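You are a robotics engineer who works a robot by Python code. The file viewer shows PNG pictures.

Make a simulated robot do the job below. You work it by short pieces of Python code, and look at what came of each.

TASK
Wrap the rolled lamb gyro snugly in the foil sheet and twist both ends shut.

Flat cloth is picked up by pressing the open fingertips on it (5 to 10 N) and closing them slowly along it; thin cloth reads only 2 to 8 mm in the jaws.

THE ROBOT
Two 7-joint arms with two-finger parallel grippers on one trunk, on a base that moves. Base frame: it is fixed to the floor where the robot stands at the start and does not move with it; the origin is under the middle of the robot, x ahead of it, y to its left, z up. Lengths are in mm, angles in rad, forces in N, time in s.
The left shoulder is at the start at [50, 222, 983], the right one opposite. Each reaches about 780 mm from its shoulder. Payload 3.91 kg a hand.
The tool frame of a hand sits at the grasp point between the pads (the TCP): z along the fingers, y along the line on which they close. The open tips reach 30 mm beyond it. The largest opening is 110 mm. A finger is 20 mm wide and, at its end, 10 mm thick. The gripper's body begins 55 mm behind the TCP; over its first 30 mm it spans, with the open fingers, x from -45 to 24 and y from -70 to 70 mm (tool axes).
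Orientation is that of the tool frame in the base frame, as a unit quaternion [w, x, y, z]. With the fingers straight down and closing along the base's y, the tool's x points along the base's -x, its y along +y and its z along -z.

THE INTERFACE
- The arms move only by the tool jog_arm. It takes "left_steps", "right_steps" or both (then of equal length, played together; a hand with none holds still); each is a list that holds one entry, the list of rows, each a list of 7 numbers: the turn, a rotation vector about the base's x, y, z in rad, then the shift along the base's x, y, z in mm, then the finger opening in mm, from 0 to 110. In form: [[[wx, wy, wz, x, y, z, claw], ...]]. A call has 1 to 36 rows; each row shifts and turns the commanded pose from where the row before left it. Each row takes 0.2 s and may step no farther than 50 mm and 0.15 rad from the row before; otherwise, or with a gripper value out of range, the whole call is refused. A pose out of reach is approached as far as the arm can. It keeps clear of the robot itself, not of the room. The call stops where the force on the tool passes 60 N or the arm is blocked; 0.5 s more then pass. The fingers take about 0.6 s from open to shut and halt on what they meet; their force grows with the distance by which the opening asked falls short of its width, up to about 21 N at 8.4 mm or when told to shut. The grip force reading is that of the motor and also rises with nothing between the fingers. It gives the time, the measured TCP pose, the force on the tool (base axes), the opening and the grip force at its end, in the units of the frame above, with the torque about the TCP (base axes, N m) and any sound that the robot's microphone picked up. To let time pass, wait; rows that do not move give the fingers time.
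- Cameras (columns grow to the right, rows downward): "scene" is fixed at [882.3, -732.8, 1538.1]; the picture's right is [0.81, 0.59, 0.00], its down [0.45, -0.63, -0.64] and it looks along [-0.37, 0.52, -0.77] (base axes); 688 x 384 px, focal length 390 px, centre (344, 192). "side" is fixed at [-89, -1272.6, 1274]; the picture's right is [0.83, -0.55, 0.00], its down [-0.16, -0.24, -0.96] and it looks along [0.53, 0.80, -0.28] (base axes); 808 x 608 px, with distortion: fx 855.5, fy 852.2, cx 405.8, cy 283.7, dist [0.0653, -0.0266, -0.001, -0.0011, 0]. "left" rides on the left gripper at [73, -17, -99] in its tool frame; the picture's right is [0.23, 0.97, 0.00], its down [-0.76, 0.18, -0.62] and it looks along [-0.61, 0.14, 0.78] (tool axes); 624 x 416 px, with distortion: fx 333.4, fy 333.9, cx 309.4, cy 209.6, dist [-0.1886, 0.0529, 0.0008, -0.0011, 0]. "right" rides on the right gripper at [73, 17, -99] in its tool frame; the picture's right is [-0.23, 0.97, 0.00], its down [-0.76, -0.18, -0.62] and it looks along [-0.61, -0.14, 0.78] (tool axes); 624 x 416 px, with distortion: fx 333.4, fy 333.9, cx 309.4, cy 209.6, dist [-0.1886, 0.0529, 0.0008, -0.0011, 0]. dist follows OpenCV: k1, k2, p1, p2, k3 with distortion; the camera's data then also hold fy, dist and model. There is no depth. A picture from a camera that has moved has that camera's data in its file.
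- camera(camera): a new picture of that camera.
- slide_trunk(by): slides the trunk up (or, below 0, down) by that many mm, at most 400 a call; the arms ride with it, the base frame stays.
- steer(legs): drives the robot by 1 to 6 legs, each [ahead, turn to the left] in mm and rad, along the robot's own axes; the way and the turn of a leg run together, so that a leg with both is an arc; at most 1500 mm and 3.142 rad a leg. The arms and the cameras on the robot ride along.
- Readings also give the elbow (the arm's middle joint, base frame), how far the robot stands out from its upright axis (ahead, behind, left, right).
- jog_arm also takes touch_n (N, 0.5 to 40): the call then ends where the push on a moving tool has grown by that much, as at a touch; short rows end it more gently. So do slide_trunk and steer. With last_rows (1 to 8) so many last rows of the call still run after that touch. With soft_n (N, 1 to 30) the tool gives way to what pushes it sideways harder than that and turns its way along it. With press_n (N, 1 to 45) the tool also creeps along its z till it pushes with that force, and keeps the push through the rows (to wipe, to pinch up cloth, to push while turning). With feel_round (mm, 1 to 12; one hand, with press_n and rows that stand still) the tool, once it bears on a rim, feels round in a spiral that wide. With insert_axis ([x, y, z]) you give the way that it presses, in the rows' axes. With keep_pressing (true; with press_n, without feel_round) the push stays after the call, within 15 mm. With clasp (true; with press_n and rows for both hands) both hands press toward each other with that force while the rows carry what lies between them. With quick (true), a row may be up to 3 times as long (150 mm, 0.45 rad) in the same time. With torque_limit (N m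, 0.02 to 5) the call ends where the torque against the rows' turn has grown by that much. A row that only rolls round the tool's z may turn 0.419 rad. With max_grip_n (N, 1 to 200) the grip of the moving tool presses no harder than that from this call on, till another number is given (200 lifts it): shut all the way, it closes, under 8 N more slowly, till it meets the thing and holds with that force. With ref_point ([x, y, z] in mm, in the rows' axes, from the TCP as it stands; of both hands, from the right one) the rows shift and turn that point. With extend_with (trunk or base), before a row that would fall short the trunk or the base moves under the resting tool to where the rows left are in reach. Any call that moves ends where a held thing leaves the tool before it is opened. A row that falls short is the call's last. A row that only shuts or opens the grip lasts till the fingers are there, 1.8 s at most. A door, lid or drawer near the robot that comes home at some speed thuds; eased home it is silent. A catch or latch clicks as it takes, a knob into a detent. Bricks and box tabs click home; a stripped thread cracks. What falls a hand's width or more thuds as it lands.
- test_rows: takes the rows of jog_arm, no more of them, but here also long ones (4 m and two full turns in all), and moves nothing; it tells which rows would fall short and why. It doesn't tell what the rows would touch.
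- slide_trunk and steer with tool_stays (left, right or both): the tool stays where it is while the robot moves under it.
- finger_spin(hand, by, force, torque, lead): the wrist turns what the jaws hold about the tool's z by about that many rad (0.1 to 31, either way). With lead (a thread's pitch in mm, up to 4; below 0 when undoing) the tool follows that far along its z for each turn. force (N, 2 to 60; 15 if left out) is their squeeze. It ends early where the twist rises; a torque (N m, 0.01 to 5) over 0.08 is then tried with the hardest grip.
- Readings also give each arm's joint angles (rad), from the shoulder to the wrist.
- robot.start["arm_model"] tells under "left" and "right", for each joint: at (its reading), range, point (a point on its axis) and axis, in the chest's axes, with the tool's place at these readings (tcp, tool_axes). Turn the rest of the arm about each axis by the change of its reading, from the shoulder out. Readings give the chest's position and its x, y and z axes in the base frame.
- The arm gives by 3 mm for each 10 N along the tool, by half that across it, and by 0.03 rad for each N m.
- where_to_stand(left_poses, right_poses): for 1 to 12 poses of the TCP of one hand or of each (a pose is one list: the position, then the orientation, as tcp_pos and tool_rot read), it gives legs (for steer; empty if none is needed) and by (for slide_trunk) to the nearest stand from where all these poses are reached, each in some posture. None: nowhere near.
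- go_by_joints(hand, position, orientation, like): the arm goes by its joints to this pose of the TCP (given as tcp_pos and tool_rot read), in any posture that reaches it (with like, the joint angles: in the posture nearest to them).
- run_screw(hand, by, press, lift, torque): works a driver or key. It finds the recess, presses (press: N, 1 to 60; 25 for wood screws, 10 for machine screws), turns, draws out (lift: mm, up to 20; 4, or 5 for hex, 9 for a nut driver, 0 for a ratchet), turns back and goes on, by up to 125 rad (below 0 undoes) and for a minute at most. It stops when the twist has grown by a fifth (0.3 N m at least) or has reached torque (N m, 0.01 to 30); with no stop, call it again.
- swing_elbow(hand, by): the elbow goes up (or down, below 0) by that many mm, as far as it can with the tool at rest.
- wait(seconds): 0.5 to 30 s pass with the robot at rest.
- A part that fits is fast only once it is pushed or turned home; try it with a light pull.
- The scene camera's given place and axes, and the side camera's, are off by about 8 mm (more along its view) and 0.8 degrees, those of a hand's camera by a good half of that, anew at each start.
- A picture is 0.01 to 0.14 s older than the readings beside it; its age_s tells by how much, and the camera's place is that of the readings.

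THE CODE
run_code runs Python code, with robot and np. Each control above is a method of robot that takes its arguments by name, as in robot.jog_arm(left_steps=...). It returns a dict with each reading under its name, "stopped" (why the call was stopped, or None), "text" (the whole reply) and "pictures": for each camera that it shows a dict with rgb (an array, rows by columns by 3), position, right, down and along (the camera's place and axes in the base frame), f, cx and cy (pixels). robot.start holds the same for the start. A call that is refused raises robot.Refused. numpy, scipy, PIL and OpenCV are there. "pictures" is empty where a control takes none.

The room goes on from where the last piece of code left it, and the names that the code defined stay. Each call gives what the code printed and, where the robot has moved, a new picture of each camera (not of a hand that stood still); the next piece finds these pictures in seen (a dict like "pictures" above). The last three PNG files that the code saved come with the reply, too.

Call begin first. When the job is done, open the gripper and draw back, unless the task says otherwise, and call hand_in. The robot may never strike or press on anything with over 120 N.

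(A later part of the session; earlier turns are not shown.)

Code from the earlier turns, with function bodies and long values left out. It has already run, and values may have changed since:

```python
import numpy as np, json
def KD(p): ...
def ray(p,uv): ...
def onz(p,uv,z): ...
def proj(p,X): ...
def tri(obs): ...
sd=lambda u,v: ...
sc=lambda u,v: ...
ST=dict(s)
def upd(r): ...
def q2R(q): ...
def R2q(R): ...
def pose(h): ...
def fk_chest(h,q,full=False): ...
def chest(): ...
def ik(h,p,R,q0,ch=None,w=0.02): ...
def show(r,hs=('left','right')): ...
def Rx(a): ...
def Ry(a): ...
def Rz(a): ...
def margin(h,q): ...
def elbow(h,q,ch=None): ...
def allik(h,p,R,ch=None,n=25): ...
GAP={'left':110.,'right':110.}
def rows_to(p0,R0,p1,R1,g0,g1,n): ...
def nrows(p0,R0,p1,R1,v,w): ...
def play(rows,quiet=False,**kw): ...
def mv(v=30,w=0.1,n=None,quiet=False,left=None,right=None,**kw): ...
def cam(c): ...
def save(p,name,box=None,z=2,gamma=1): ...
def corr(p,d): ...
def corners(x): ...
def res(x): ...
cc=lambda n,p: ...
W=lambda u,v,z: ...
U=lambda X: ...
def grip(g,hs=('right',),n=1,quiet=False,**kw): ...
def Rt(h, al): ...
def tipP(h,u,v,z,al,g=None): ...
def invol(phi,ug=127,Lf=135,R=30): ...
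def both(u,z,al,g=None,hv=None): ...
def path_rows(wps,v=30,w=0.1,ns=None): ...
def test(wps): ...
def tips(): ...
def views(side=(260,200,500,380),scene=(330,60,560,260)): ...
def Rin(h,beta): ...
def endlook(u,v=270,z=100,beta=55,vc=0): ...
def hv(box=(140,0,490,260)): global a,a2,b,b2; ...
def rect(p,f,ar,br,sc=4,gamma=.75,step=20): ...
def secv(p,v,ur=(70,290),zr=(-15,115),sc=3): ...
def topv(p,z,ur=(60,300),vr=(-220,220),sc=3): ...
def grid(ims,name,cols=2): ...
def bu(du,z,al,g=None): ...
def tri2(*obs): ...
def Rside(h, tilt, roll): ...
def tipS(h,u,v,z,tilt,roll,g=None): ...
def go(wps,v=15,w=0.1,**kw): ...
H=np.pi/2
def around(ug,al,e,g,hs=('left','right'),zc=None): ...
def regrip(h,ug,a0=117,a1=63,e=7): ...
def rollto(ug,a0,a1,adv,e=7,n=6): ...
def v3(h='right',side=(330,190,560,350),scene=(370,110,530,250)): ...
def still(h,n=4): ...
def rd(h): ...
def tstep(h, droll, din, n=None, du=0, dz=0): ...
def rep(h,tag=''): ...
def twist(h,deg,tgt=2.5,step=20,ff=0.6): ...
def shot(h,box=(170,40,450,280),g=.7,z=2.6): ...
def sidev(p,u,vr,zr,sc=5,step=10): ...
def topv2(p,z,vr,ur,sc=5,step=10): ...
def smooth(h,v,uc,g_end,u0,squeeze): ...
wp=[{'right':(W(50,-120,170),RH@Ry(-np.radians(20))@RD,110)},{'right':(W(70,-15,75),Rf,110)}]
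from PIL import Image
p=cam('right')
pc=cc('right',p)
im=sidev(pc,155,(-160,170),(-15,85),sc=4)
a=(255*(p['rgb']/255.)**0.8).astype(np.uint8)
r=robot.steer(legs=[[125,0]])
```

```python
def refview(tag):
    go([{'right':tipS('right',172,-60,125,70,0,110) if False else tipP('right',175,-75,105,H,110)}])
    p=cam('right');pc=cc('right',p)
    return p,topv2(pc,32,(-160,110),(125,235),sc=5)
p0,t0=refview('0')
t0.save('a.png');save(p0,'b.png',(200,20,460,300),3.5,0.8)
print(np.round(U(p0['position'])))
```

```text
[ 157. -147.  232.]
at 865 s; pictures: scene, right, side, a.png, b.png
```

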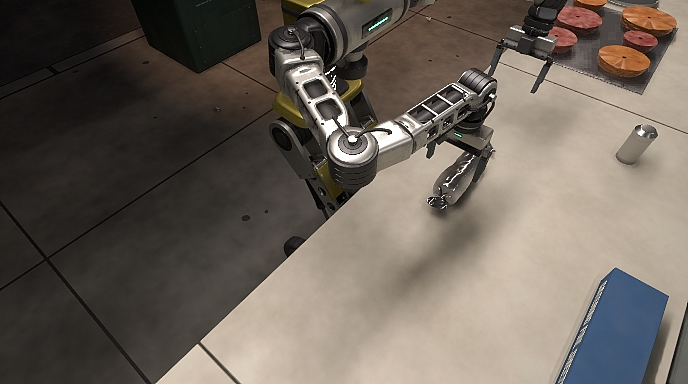

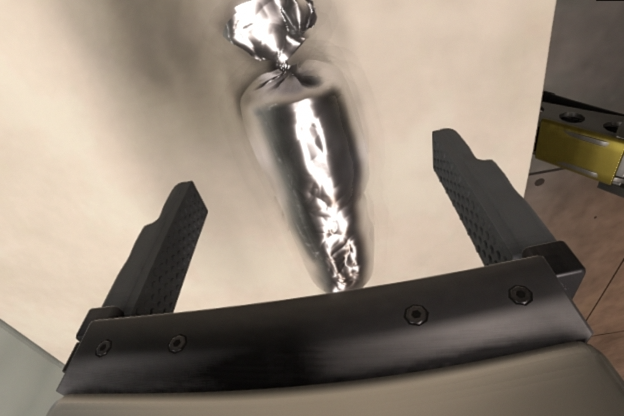

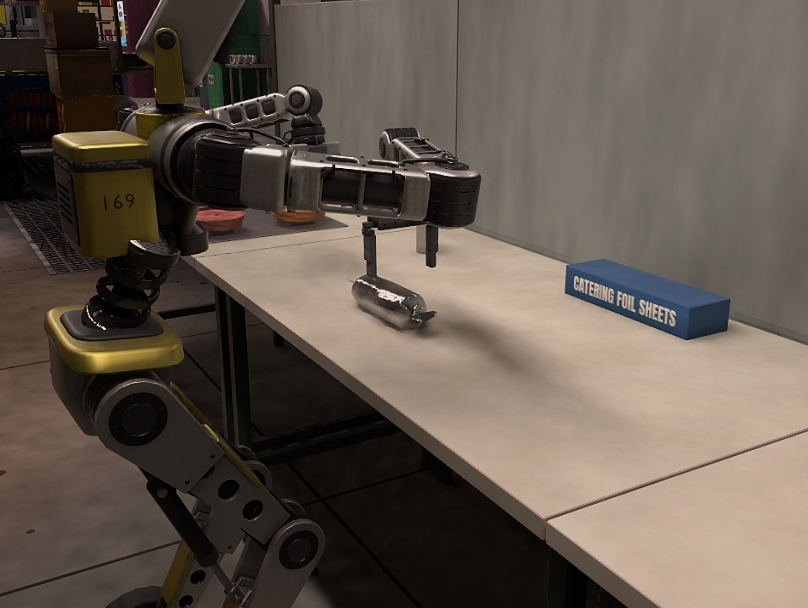

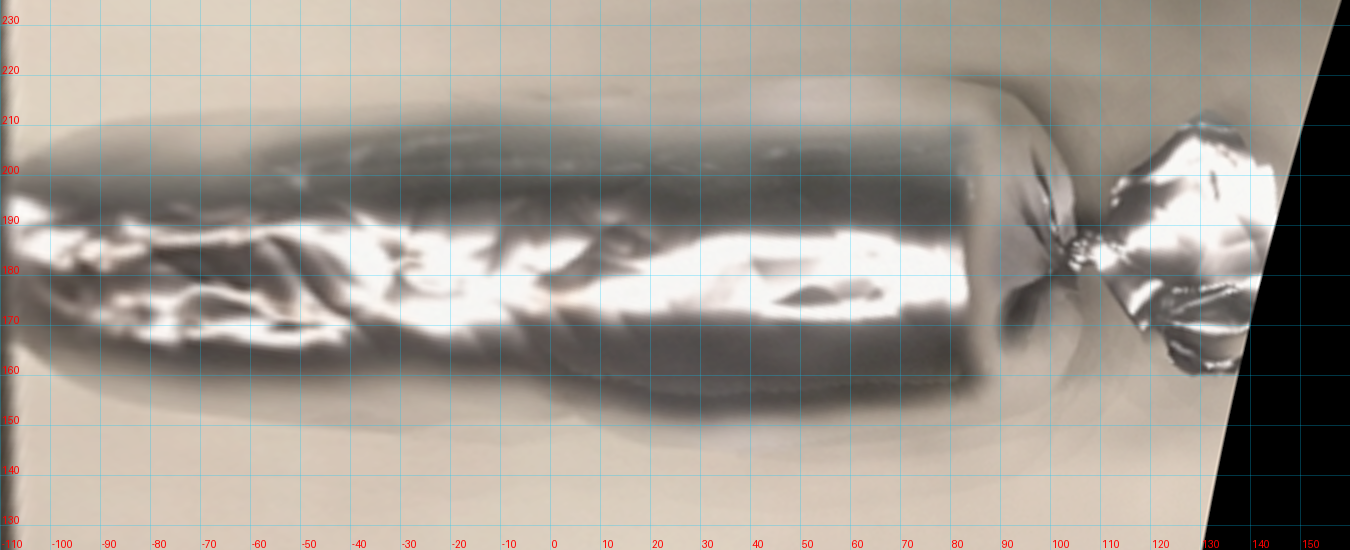

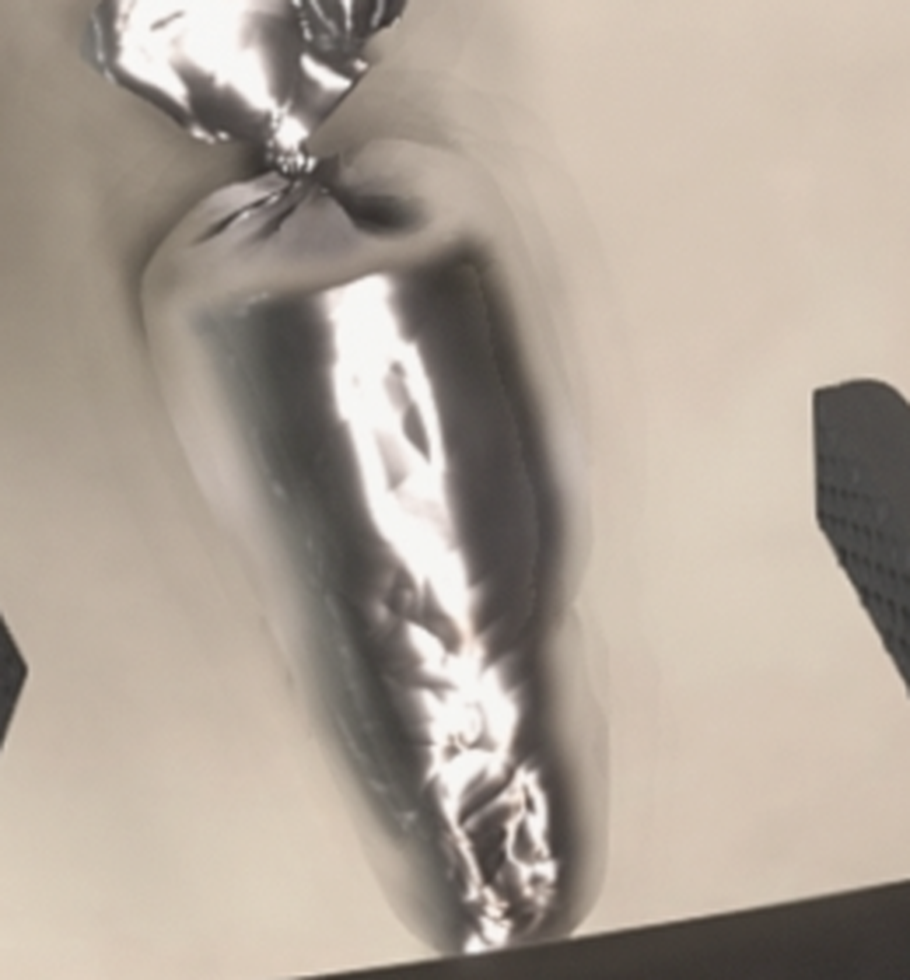

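```python
def sq(h,v,uc,al=H,f=12,e=18,gopen=92):
    a_=al
    P=lambda e_,g:{h:tipP(h,uc+e_*np.cos(a_),v,31-e_*np.sin(a_),a_,g)}
    go([P(-42,100),P(e,100)],v=12)
    grip(76,(h,),n=3,quiet=True)
    grip(0,(h,),quiet=True,max_grip_n=f)
    print(v,ST[h+'_finger_gap'],ST[h+'_grip_force'],ST[h+'_force']);GAP[h]=62
    grip(gopen,(h,),n=4,quiet=True,max_grip_n=200)
    go([P(-42,100)],v=15)
for v_,u_ in [(-25,184.5),(-47,185.5),(-69,186.5)]:
    sq('right',v_,u_)
p1,t1=refview('1')
grid([t0,t1],'a.png',cols=1);save(p1,'b.png',(200,20,460,300),3.5,0.8)
```

```text
-25 62.3 10.3 [-0.6, -0.1, 0.0]
-47 62.7 10.3 [0.1, -0.5, -0.2]
-69 62.9 10.8 [-0.4, -0.4, 0.6]
at 888 s; pictures: scene, side, a.png, b.png
```

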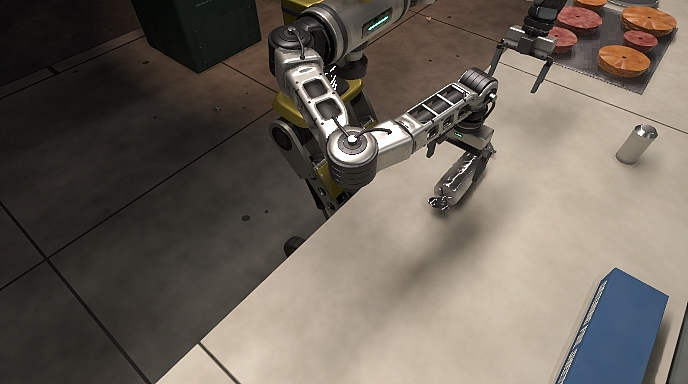

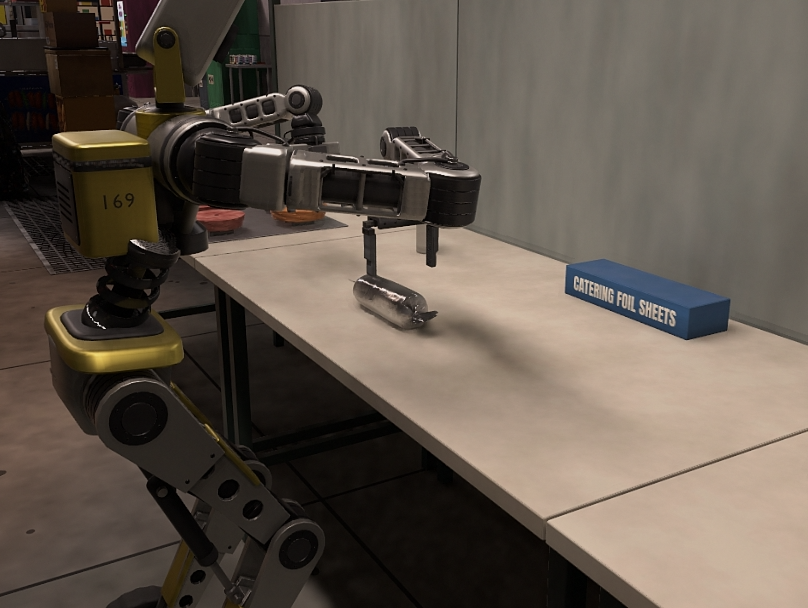

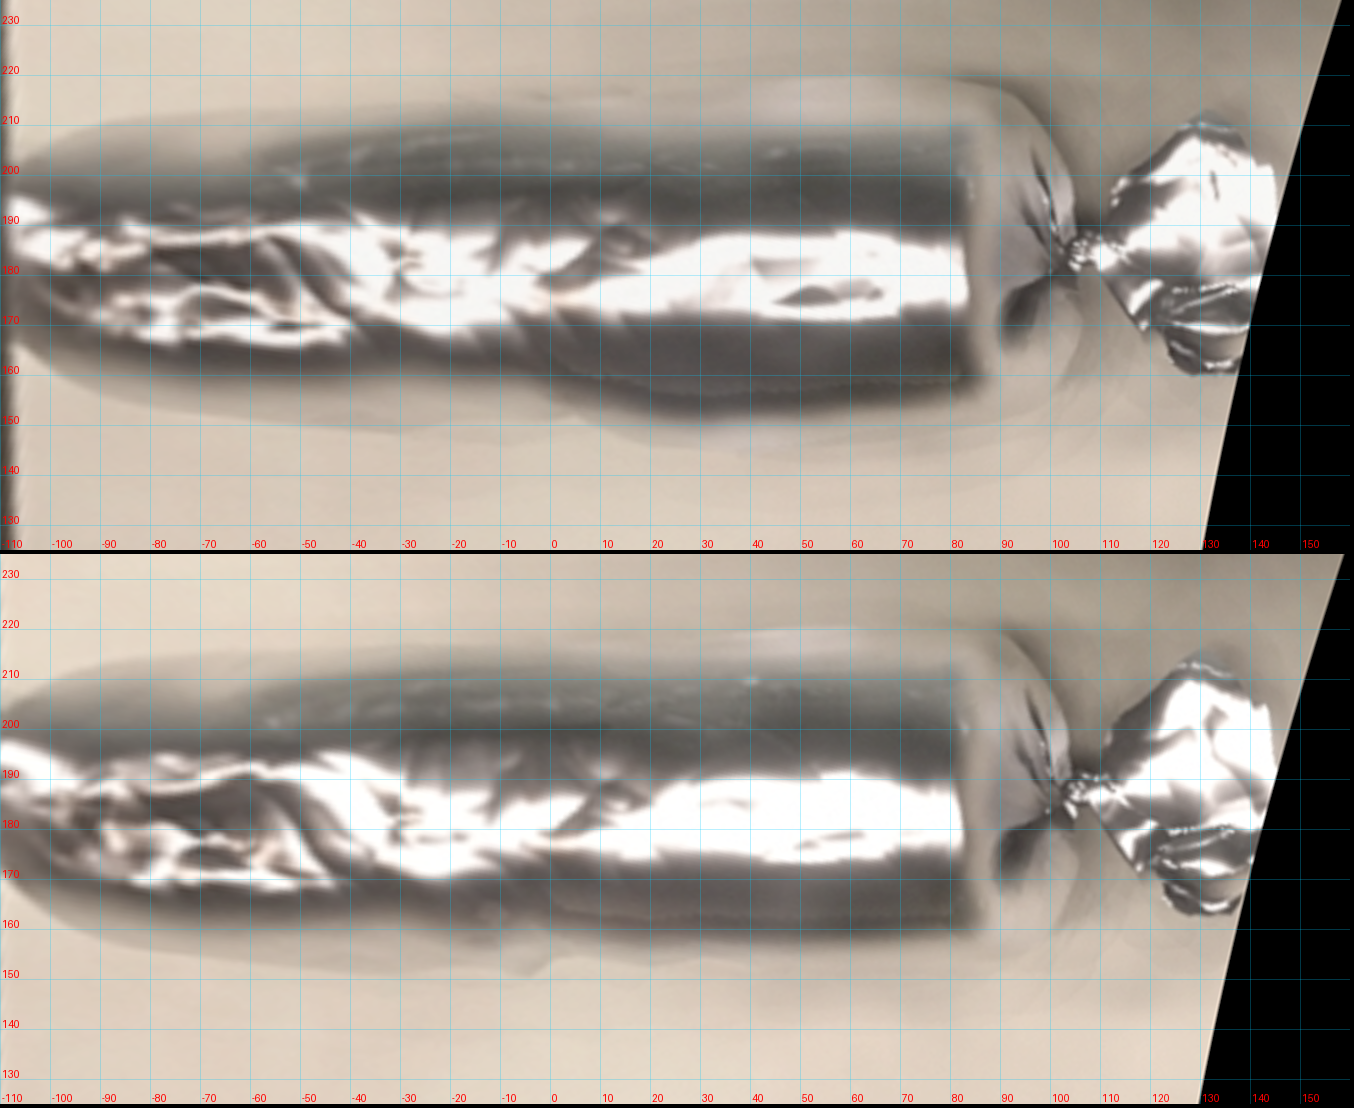

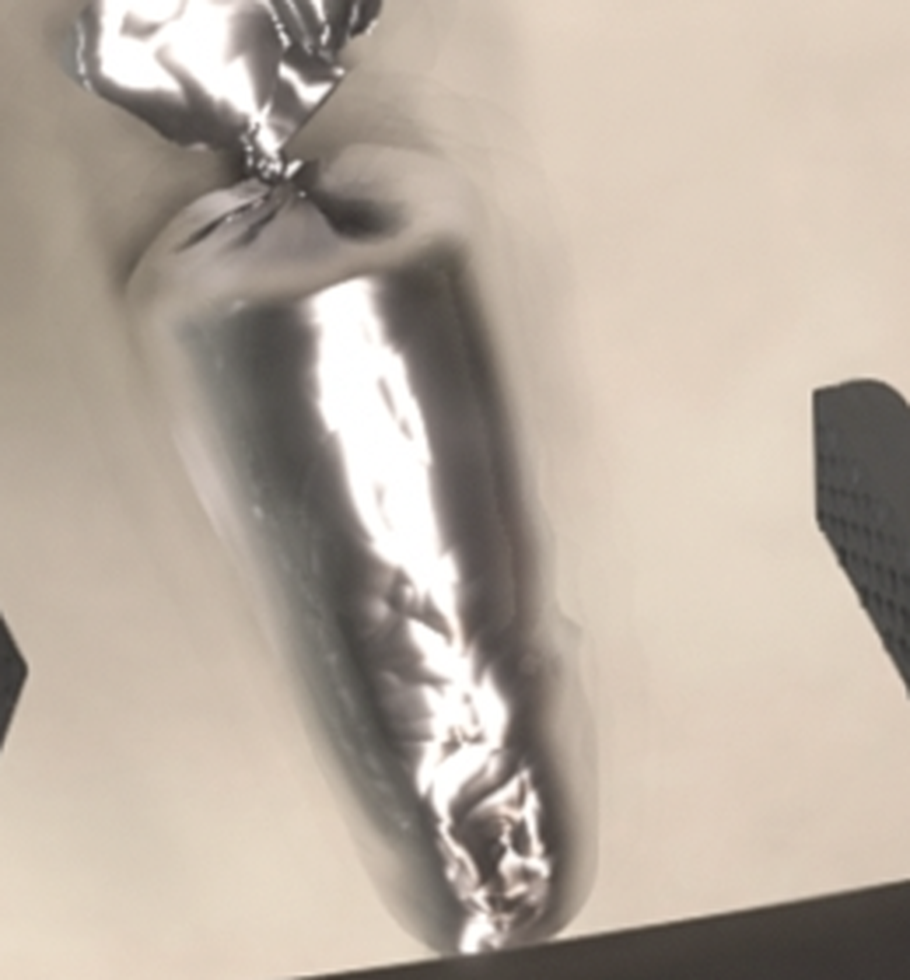

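```python
for v_,u_ in [(-2,185),(19,184.5),(40,184),(60,183.5)]:
    sq('right',v_,u_)
p2,t2=refview('2')
grid([t1,t2],'a.png',cols=1);save(p2,'b.png',(200,20,460,300),3.5,0.8)
```

```text
-2 61.6 9.9 [-0.4, 1.7, -0.8]
19 61.3 10.2 [-0.1, 0.3, -0.3]
40 60.9 10.8 [0.7, -0.2, 0.1]
60 60.5 10.5 [0.1, -0.6, -0.3]
at 921 s; pictures: scene, side, a.png, b.png
```

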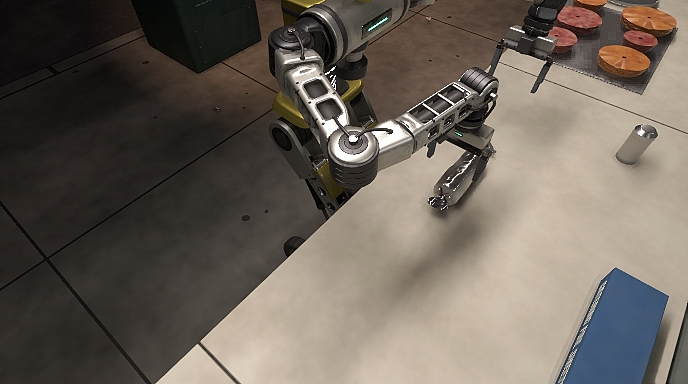

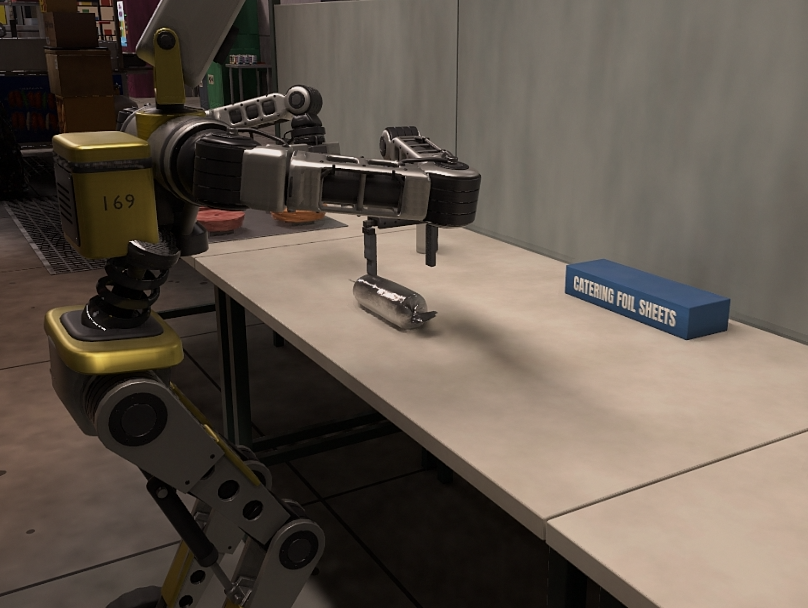

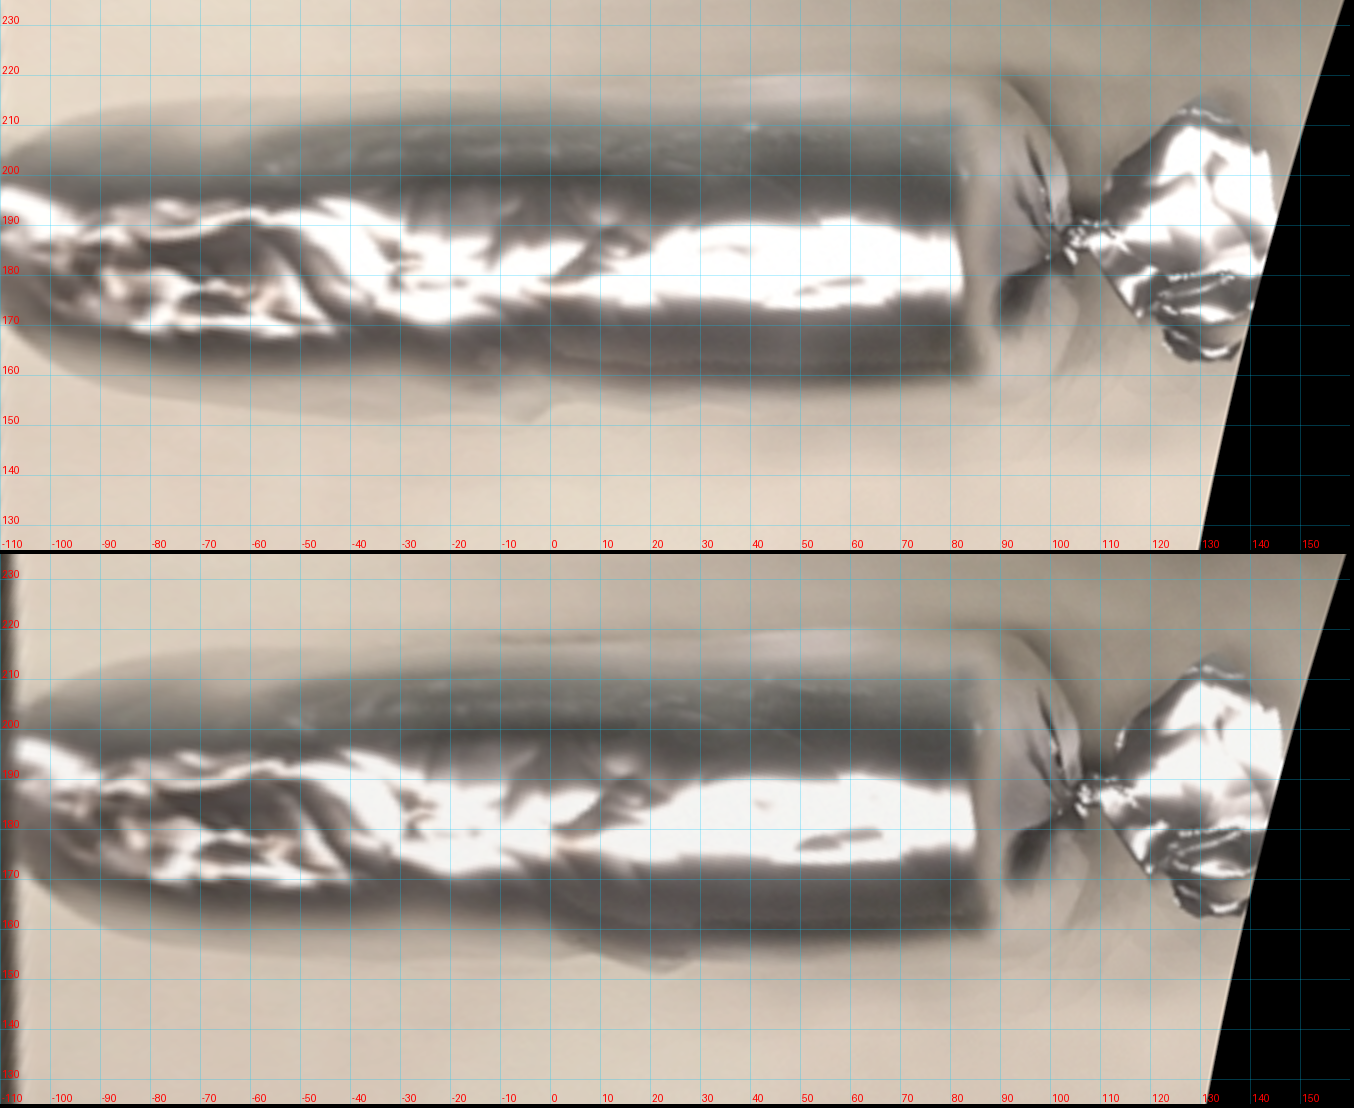

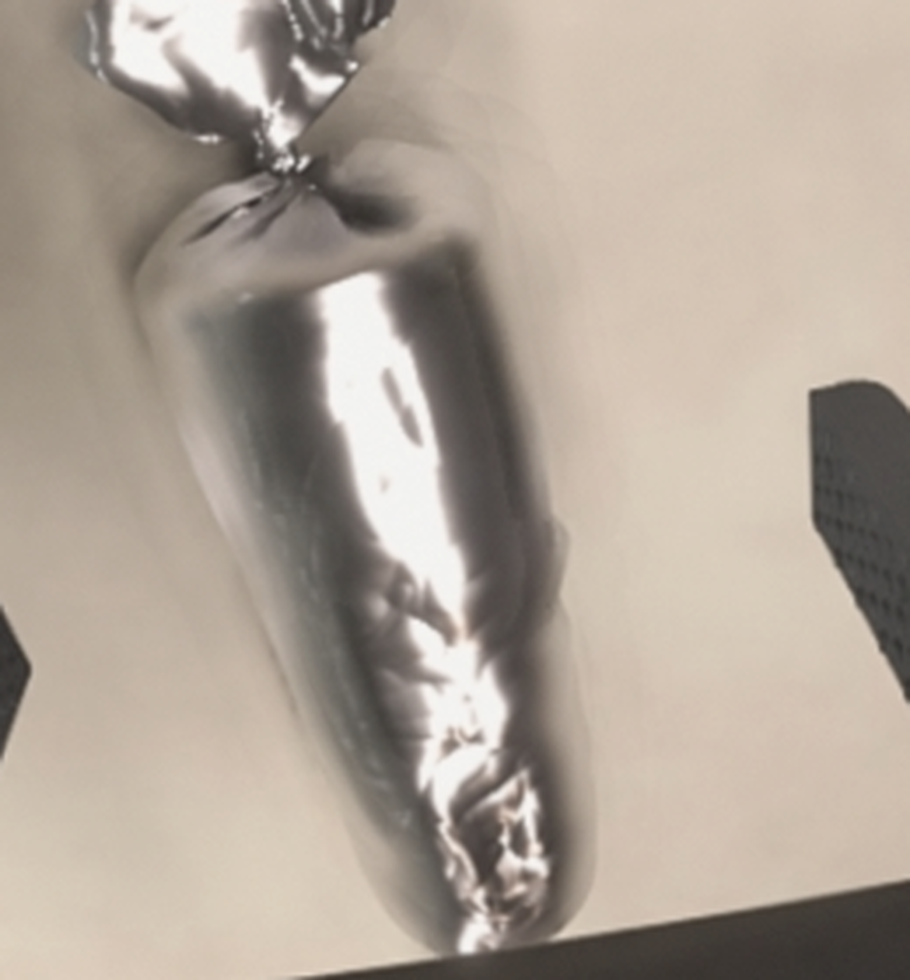

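```python
sq('right',-20,186)
p3,t3=refview('3')
go([{'right':tipP('right',175,-240,170,H,110)}])
go([{'left':tipP('left',180,150,130,H,110)},{'left':tipP('left',178,85,105,H,110)}])
pl=cam('left');tl=topv2(cc('left',pl),32,(-100,170),(125,235),sc=5)
grid([t3,tl],'a.png',cols=1);save(pl,'b.png',(180,0,440,280),3.5,0.8)
go([{'left':tipP('left',175,240,170,H,110)}])
```

```text
-20 62.3 10.5 [-0.7, -0.7, 0.0]
at 940 s; pictures: scene, right, left, side, a.png, b.png
```

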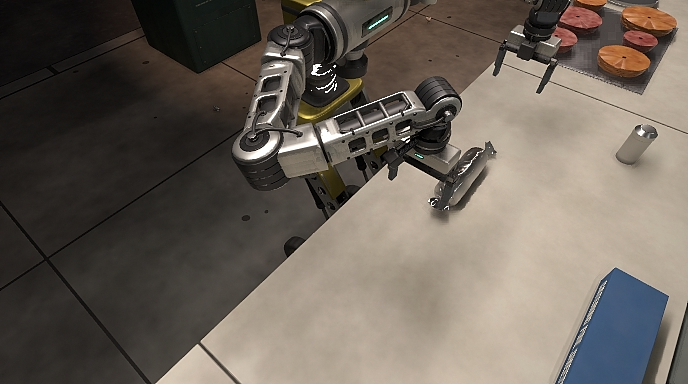

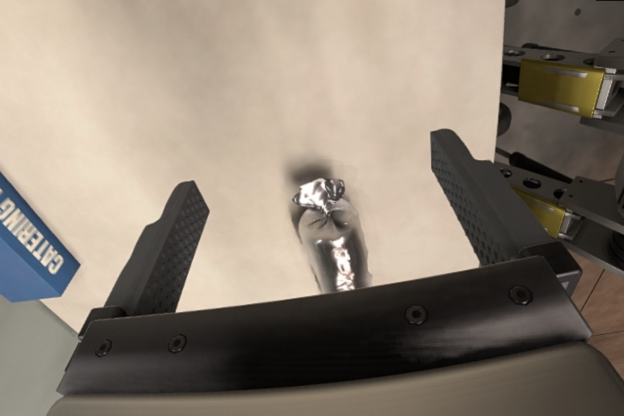

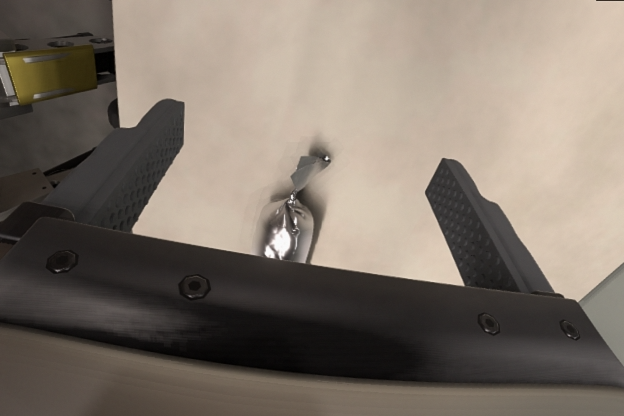

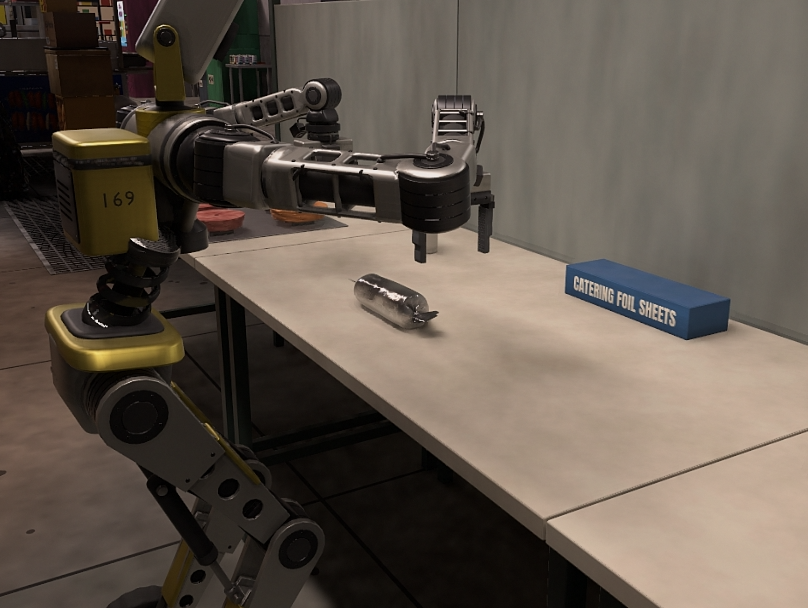

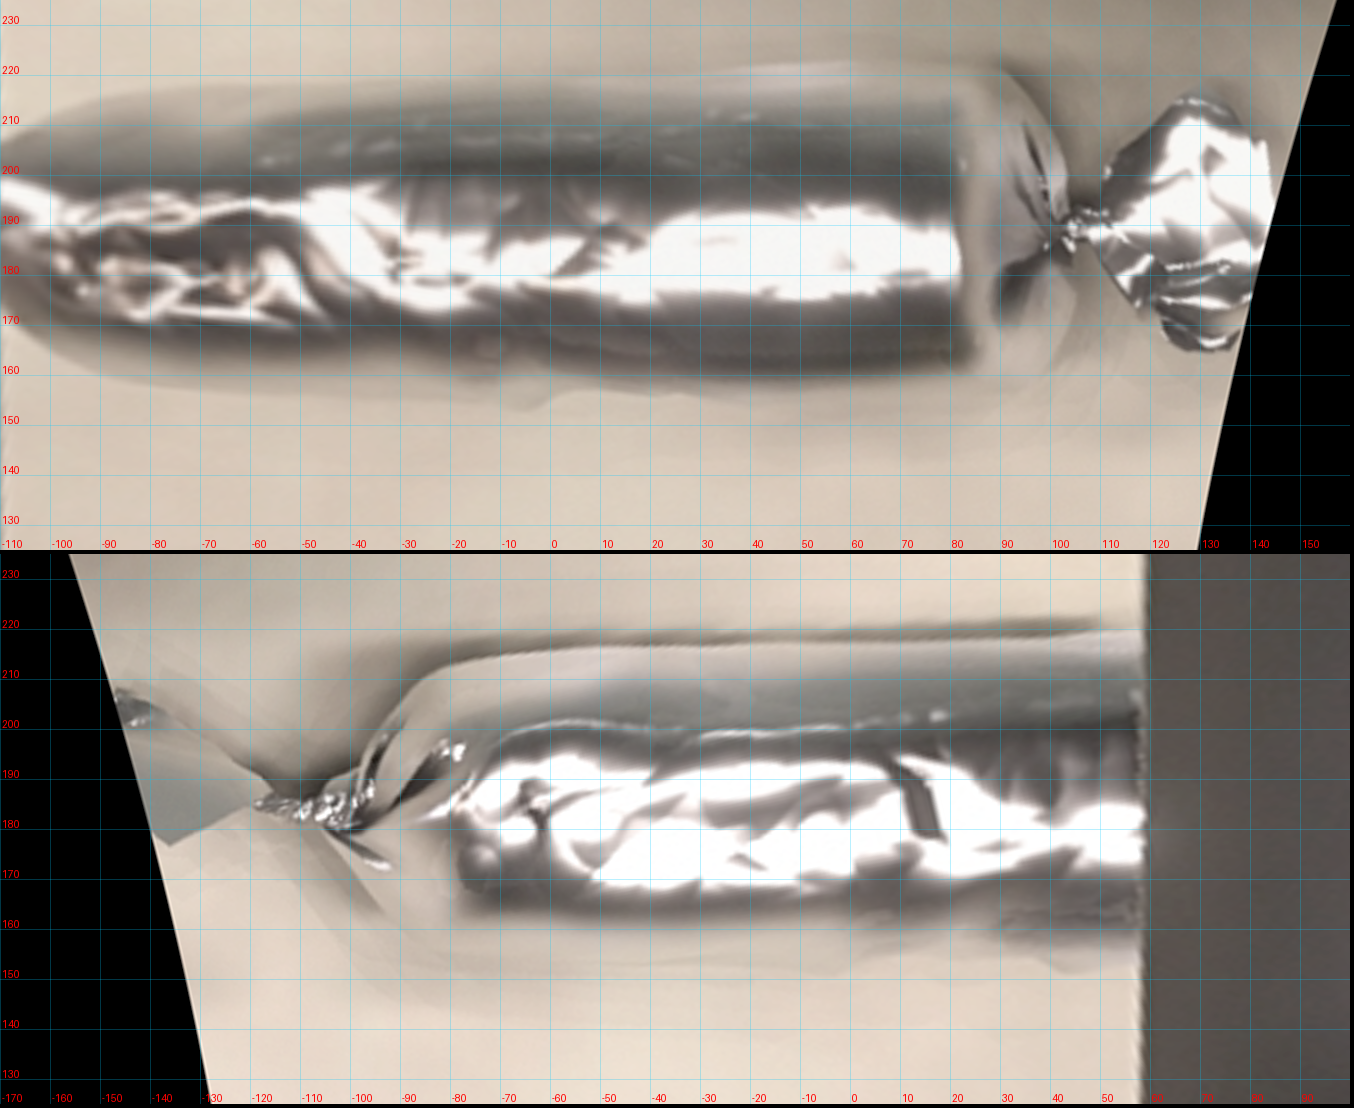

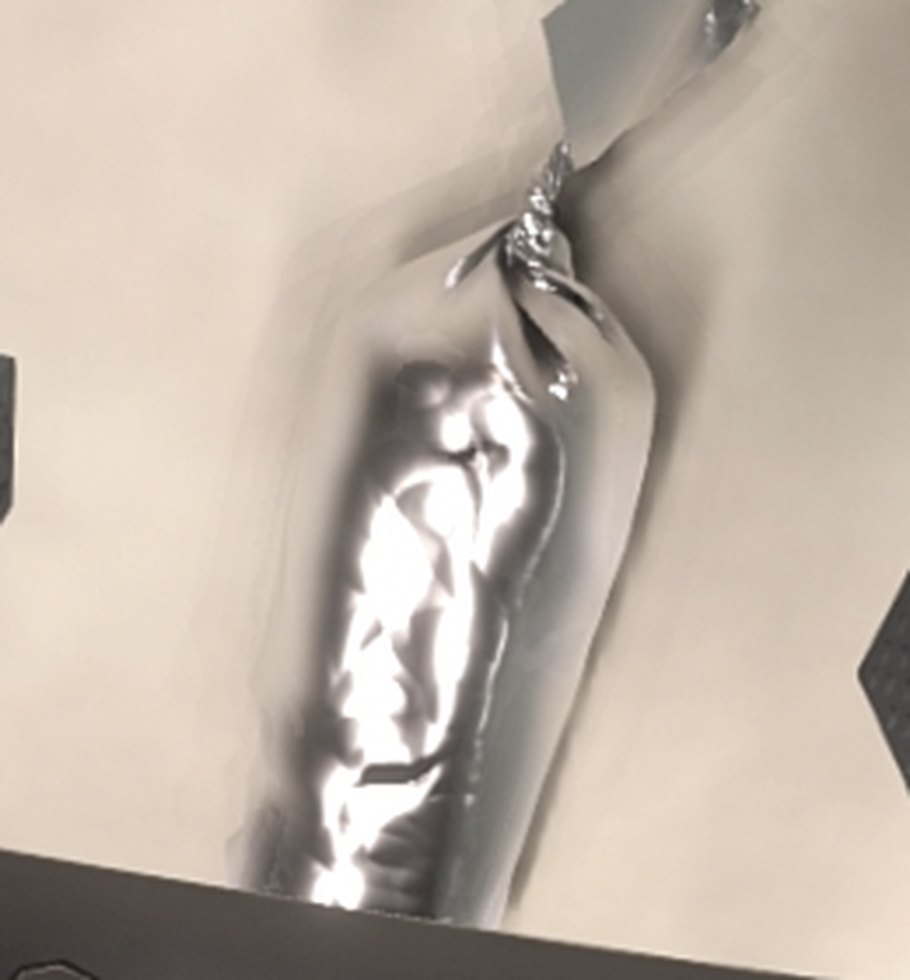

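```python
r=robot.steer(legs=[[-140,0]]);upd(r);print(r['stopped'])
def crops():
    a=cam('scene')['rgb'];b=cam('side')['rgb']
    return [Image.fromarray(a).crop((405,130,525,225)).resize((660,522),Image.LANCZOS),Image.fromarray(b).crop((335,255,455,350)).resize((660,522),Image.LANCZOS)]
c0=crops()
r=robot.wait(seconds=30);upd(r)
c1=crops()
grid(c0+c1,'a.png')
s0=robot.start['pictures']['scene']['rgb'] if 'pictures' in robot.start and 'scene' in robot.start['pictures'] else None
if s0 is not None: Image.fromarray(np.hstack([s0,cam('scene')['rgb']])).save('b.png')
for h in ('left','right'): print(h,np.round(U(pose(h)[0])),ST[h+'_finger_gap'])
```

```text
None
left [ 32. 238. 200.] 109.0
right [  30. -242.  198.] 107.9
at 972 s; pictures: scene, right, left, side, a.png, b.png
```

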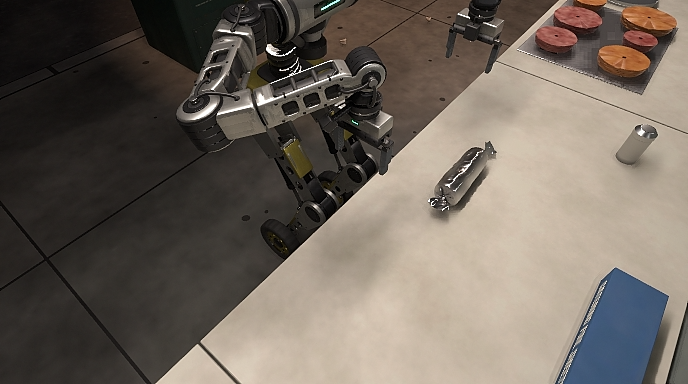

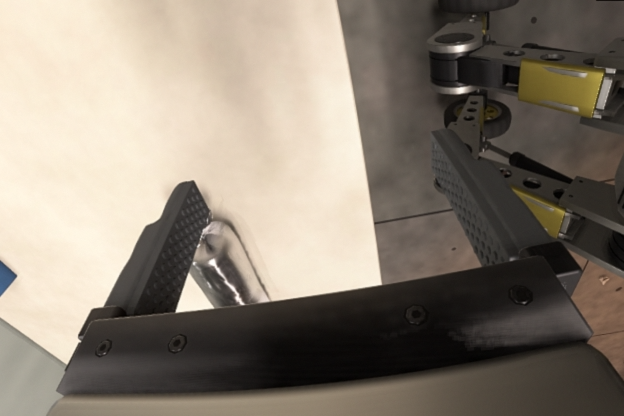

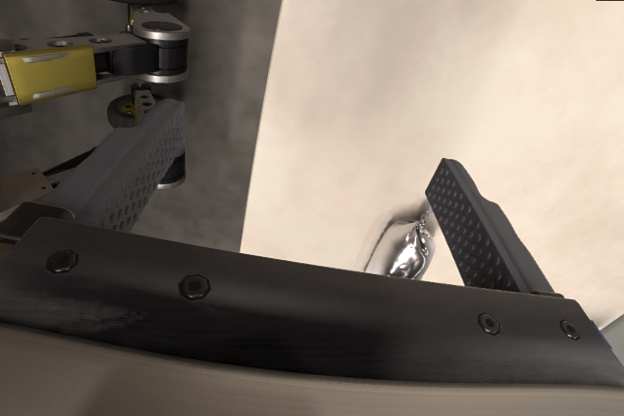

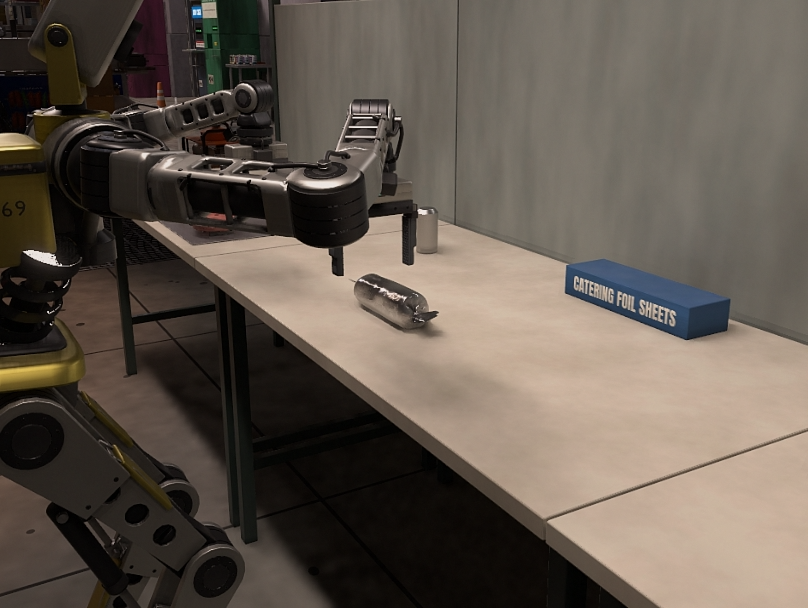

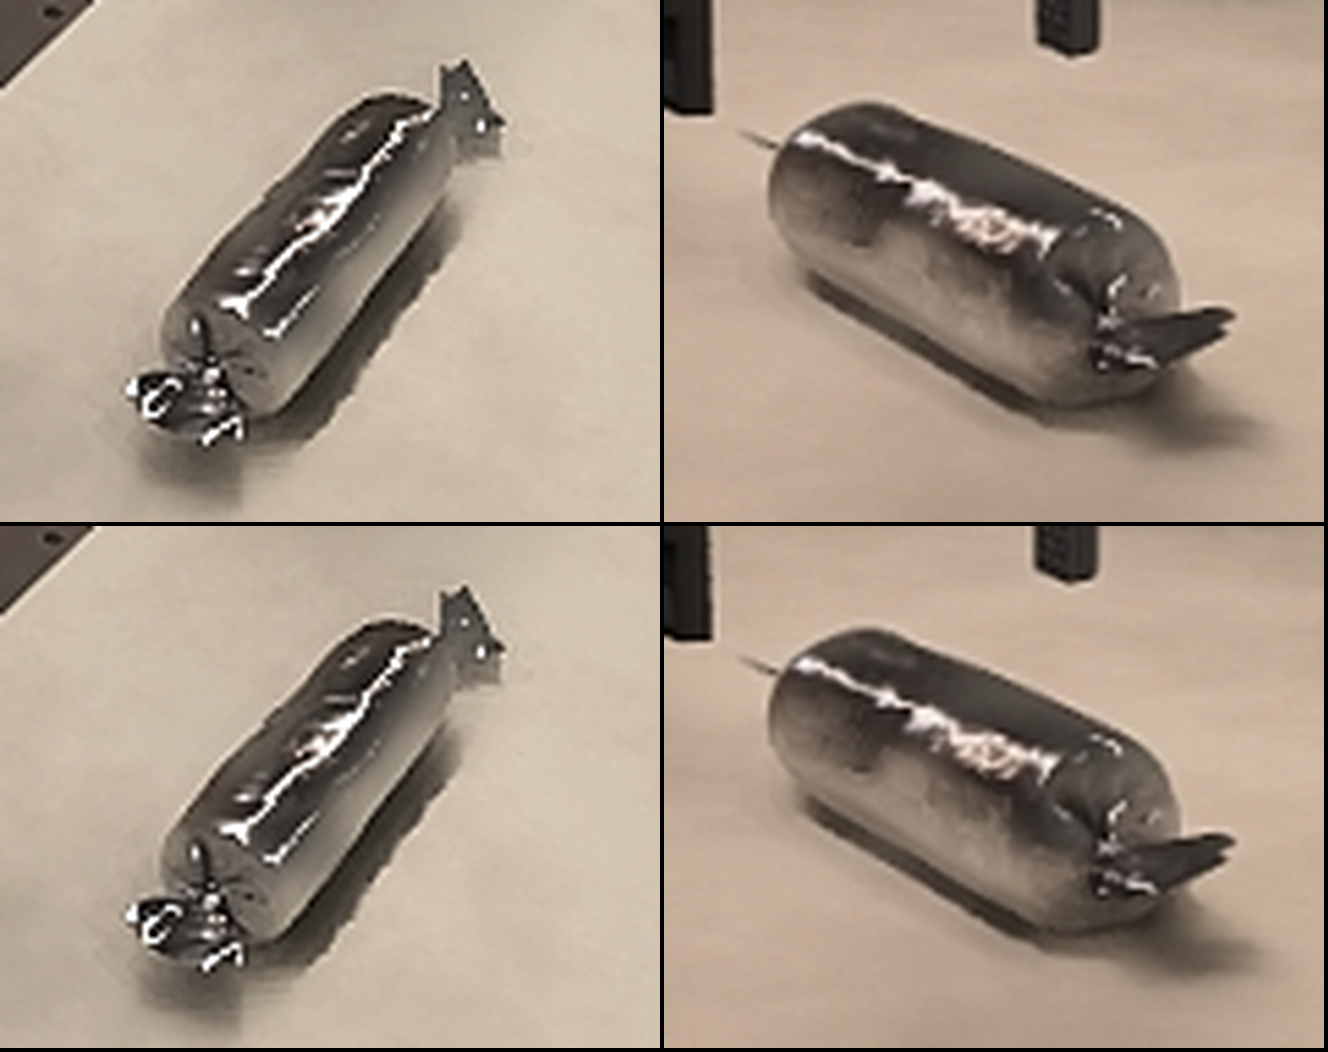

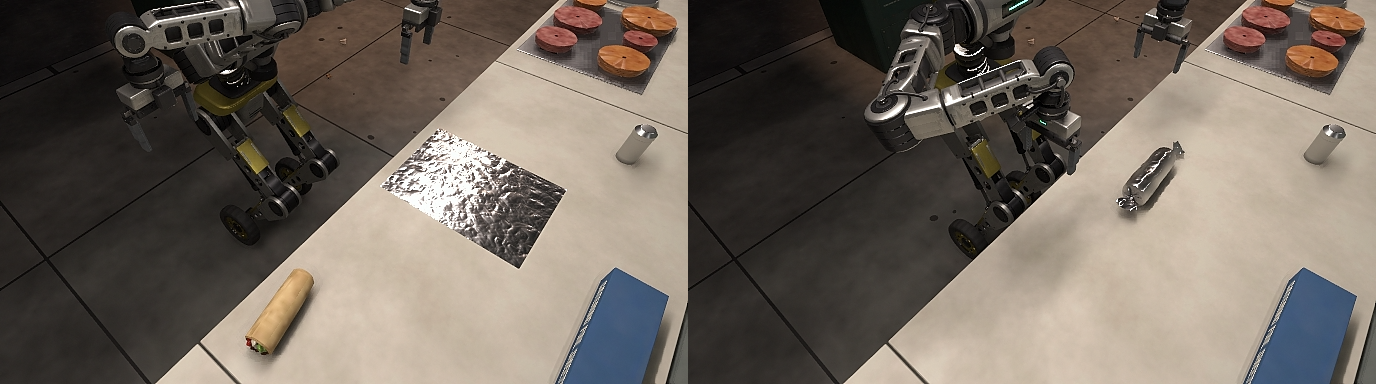

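Request:
hand_in()

```text
Handed in.
```

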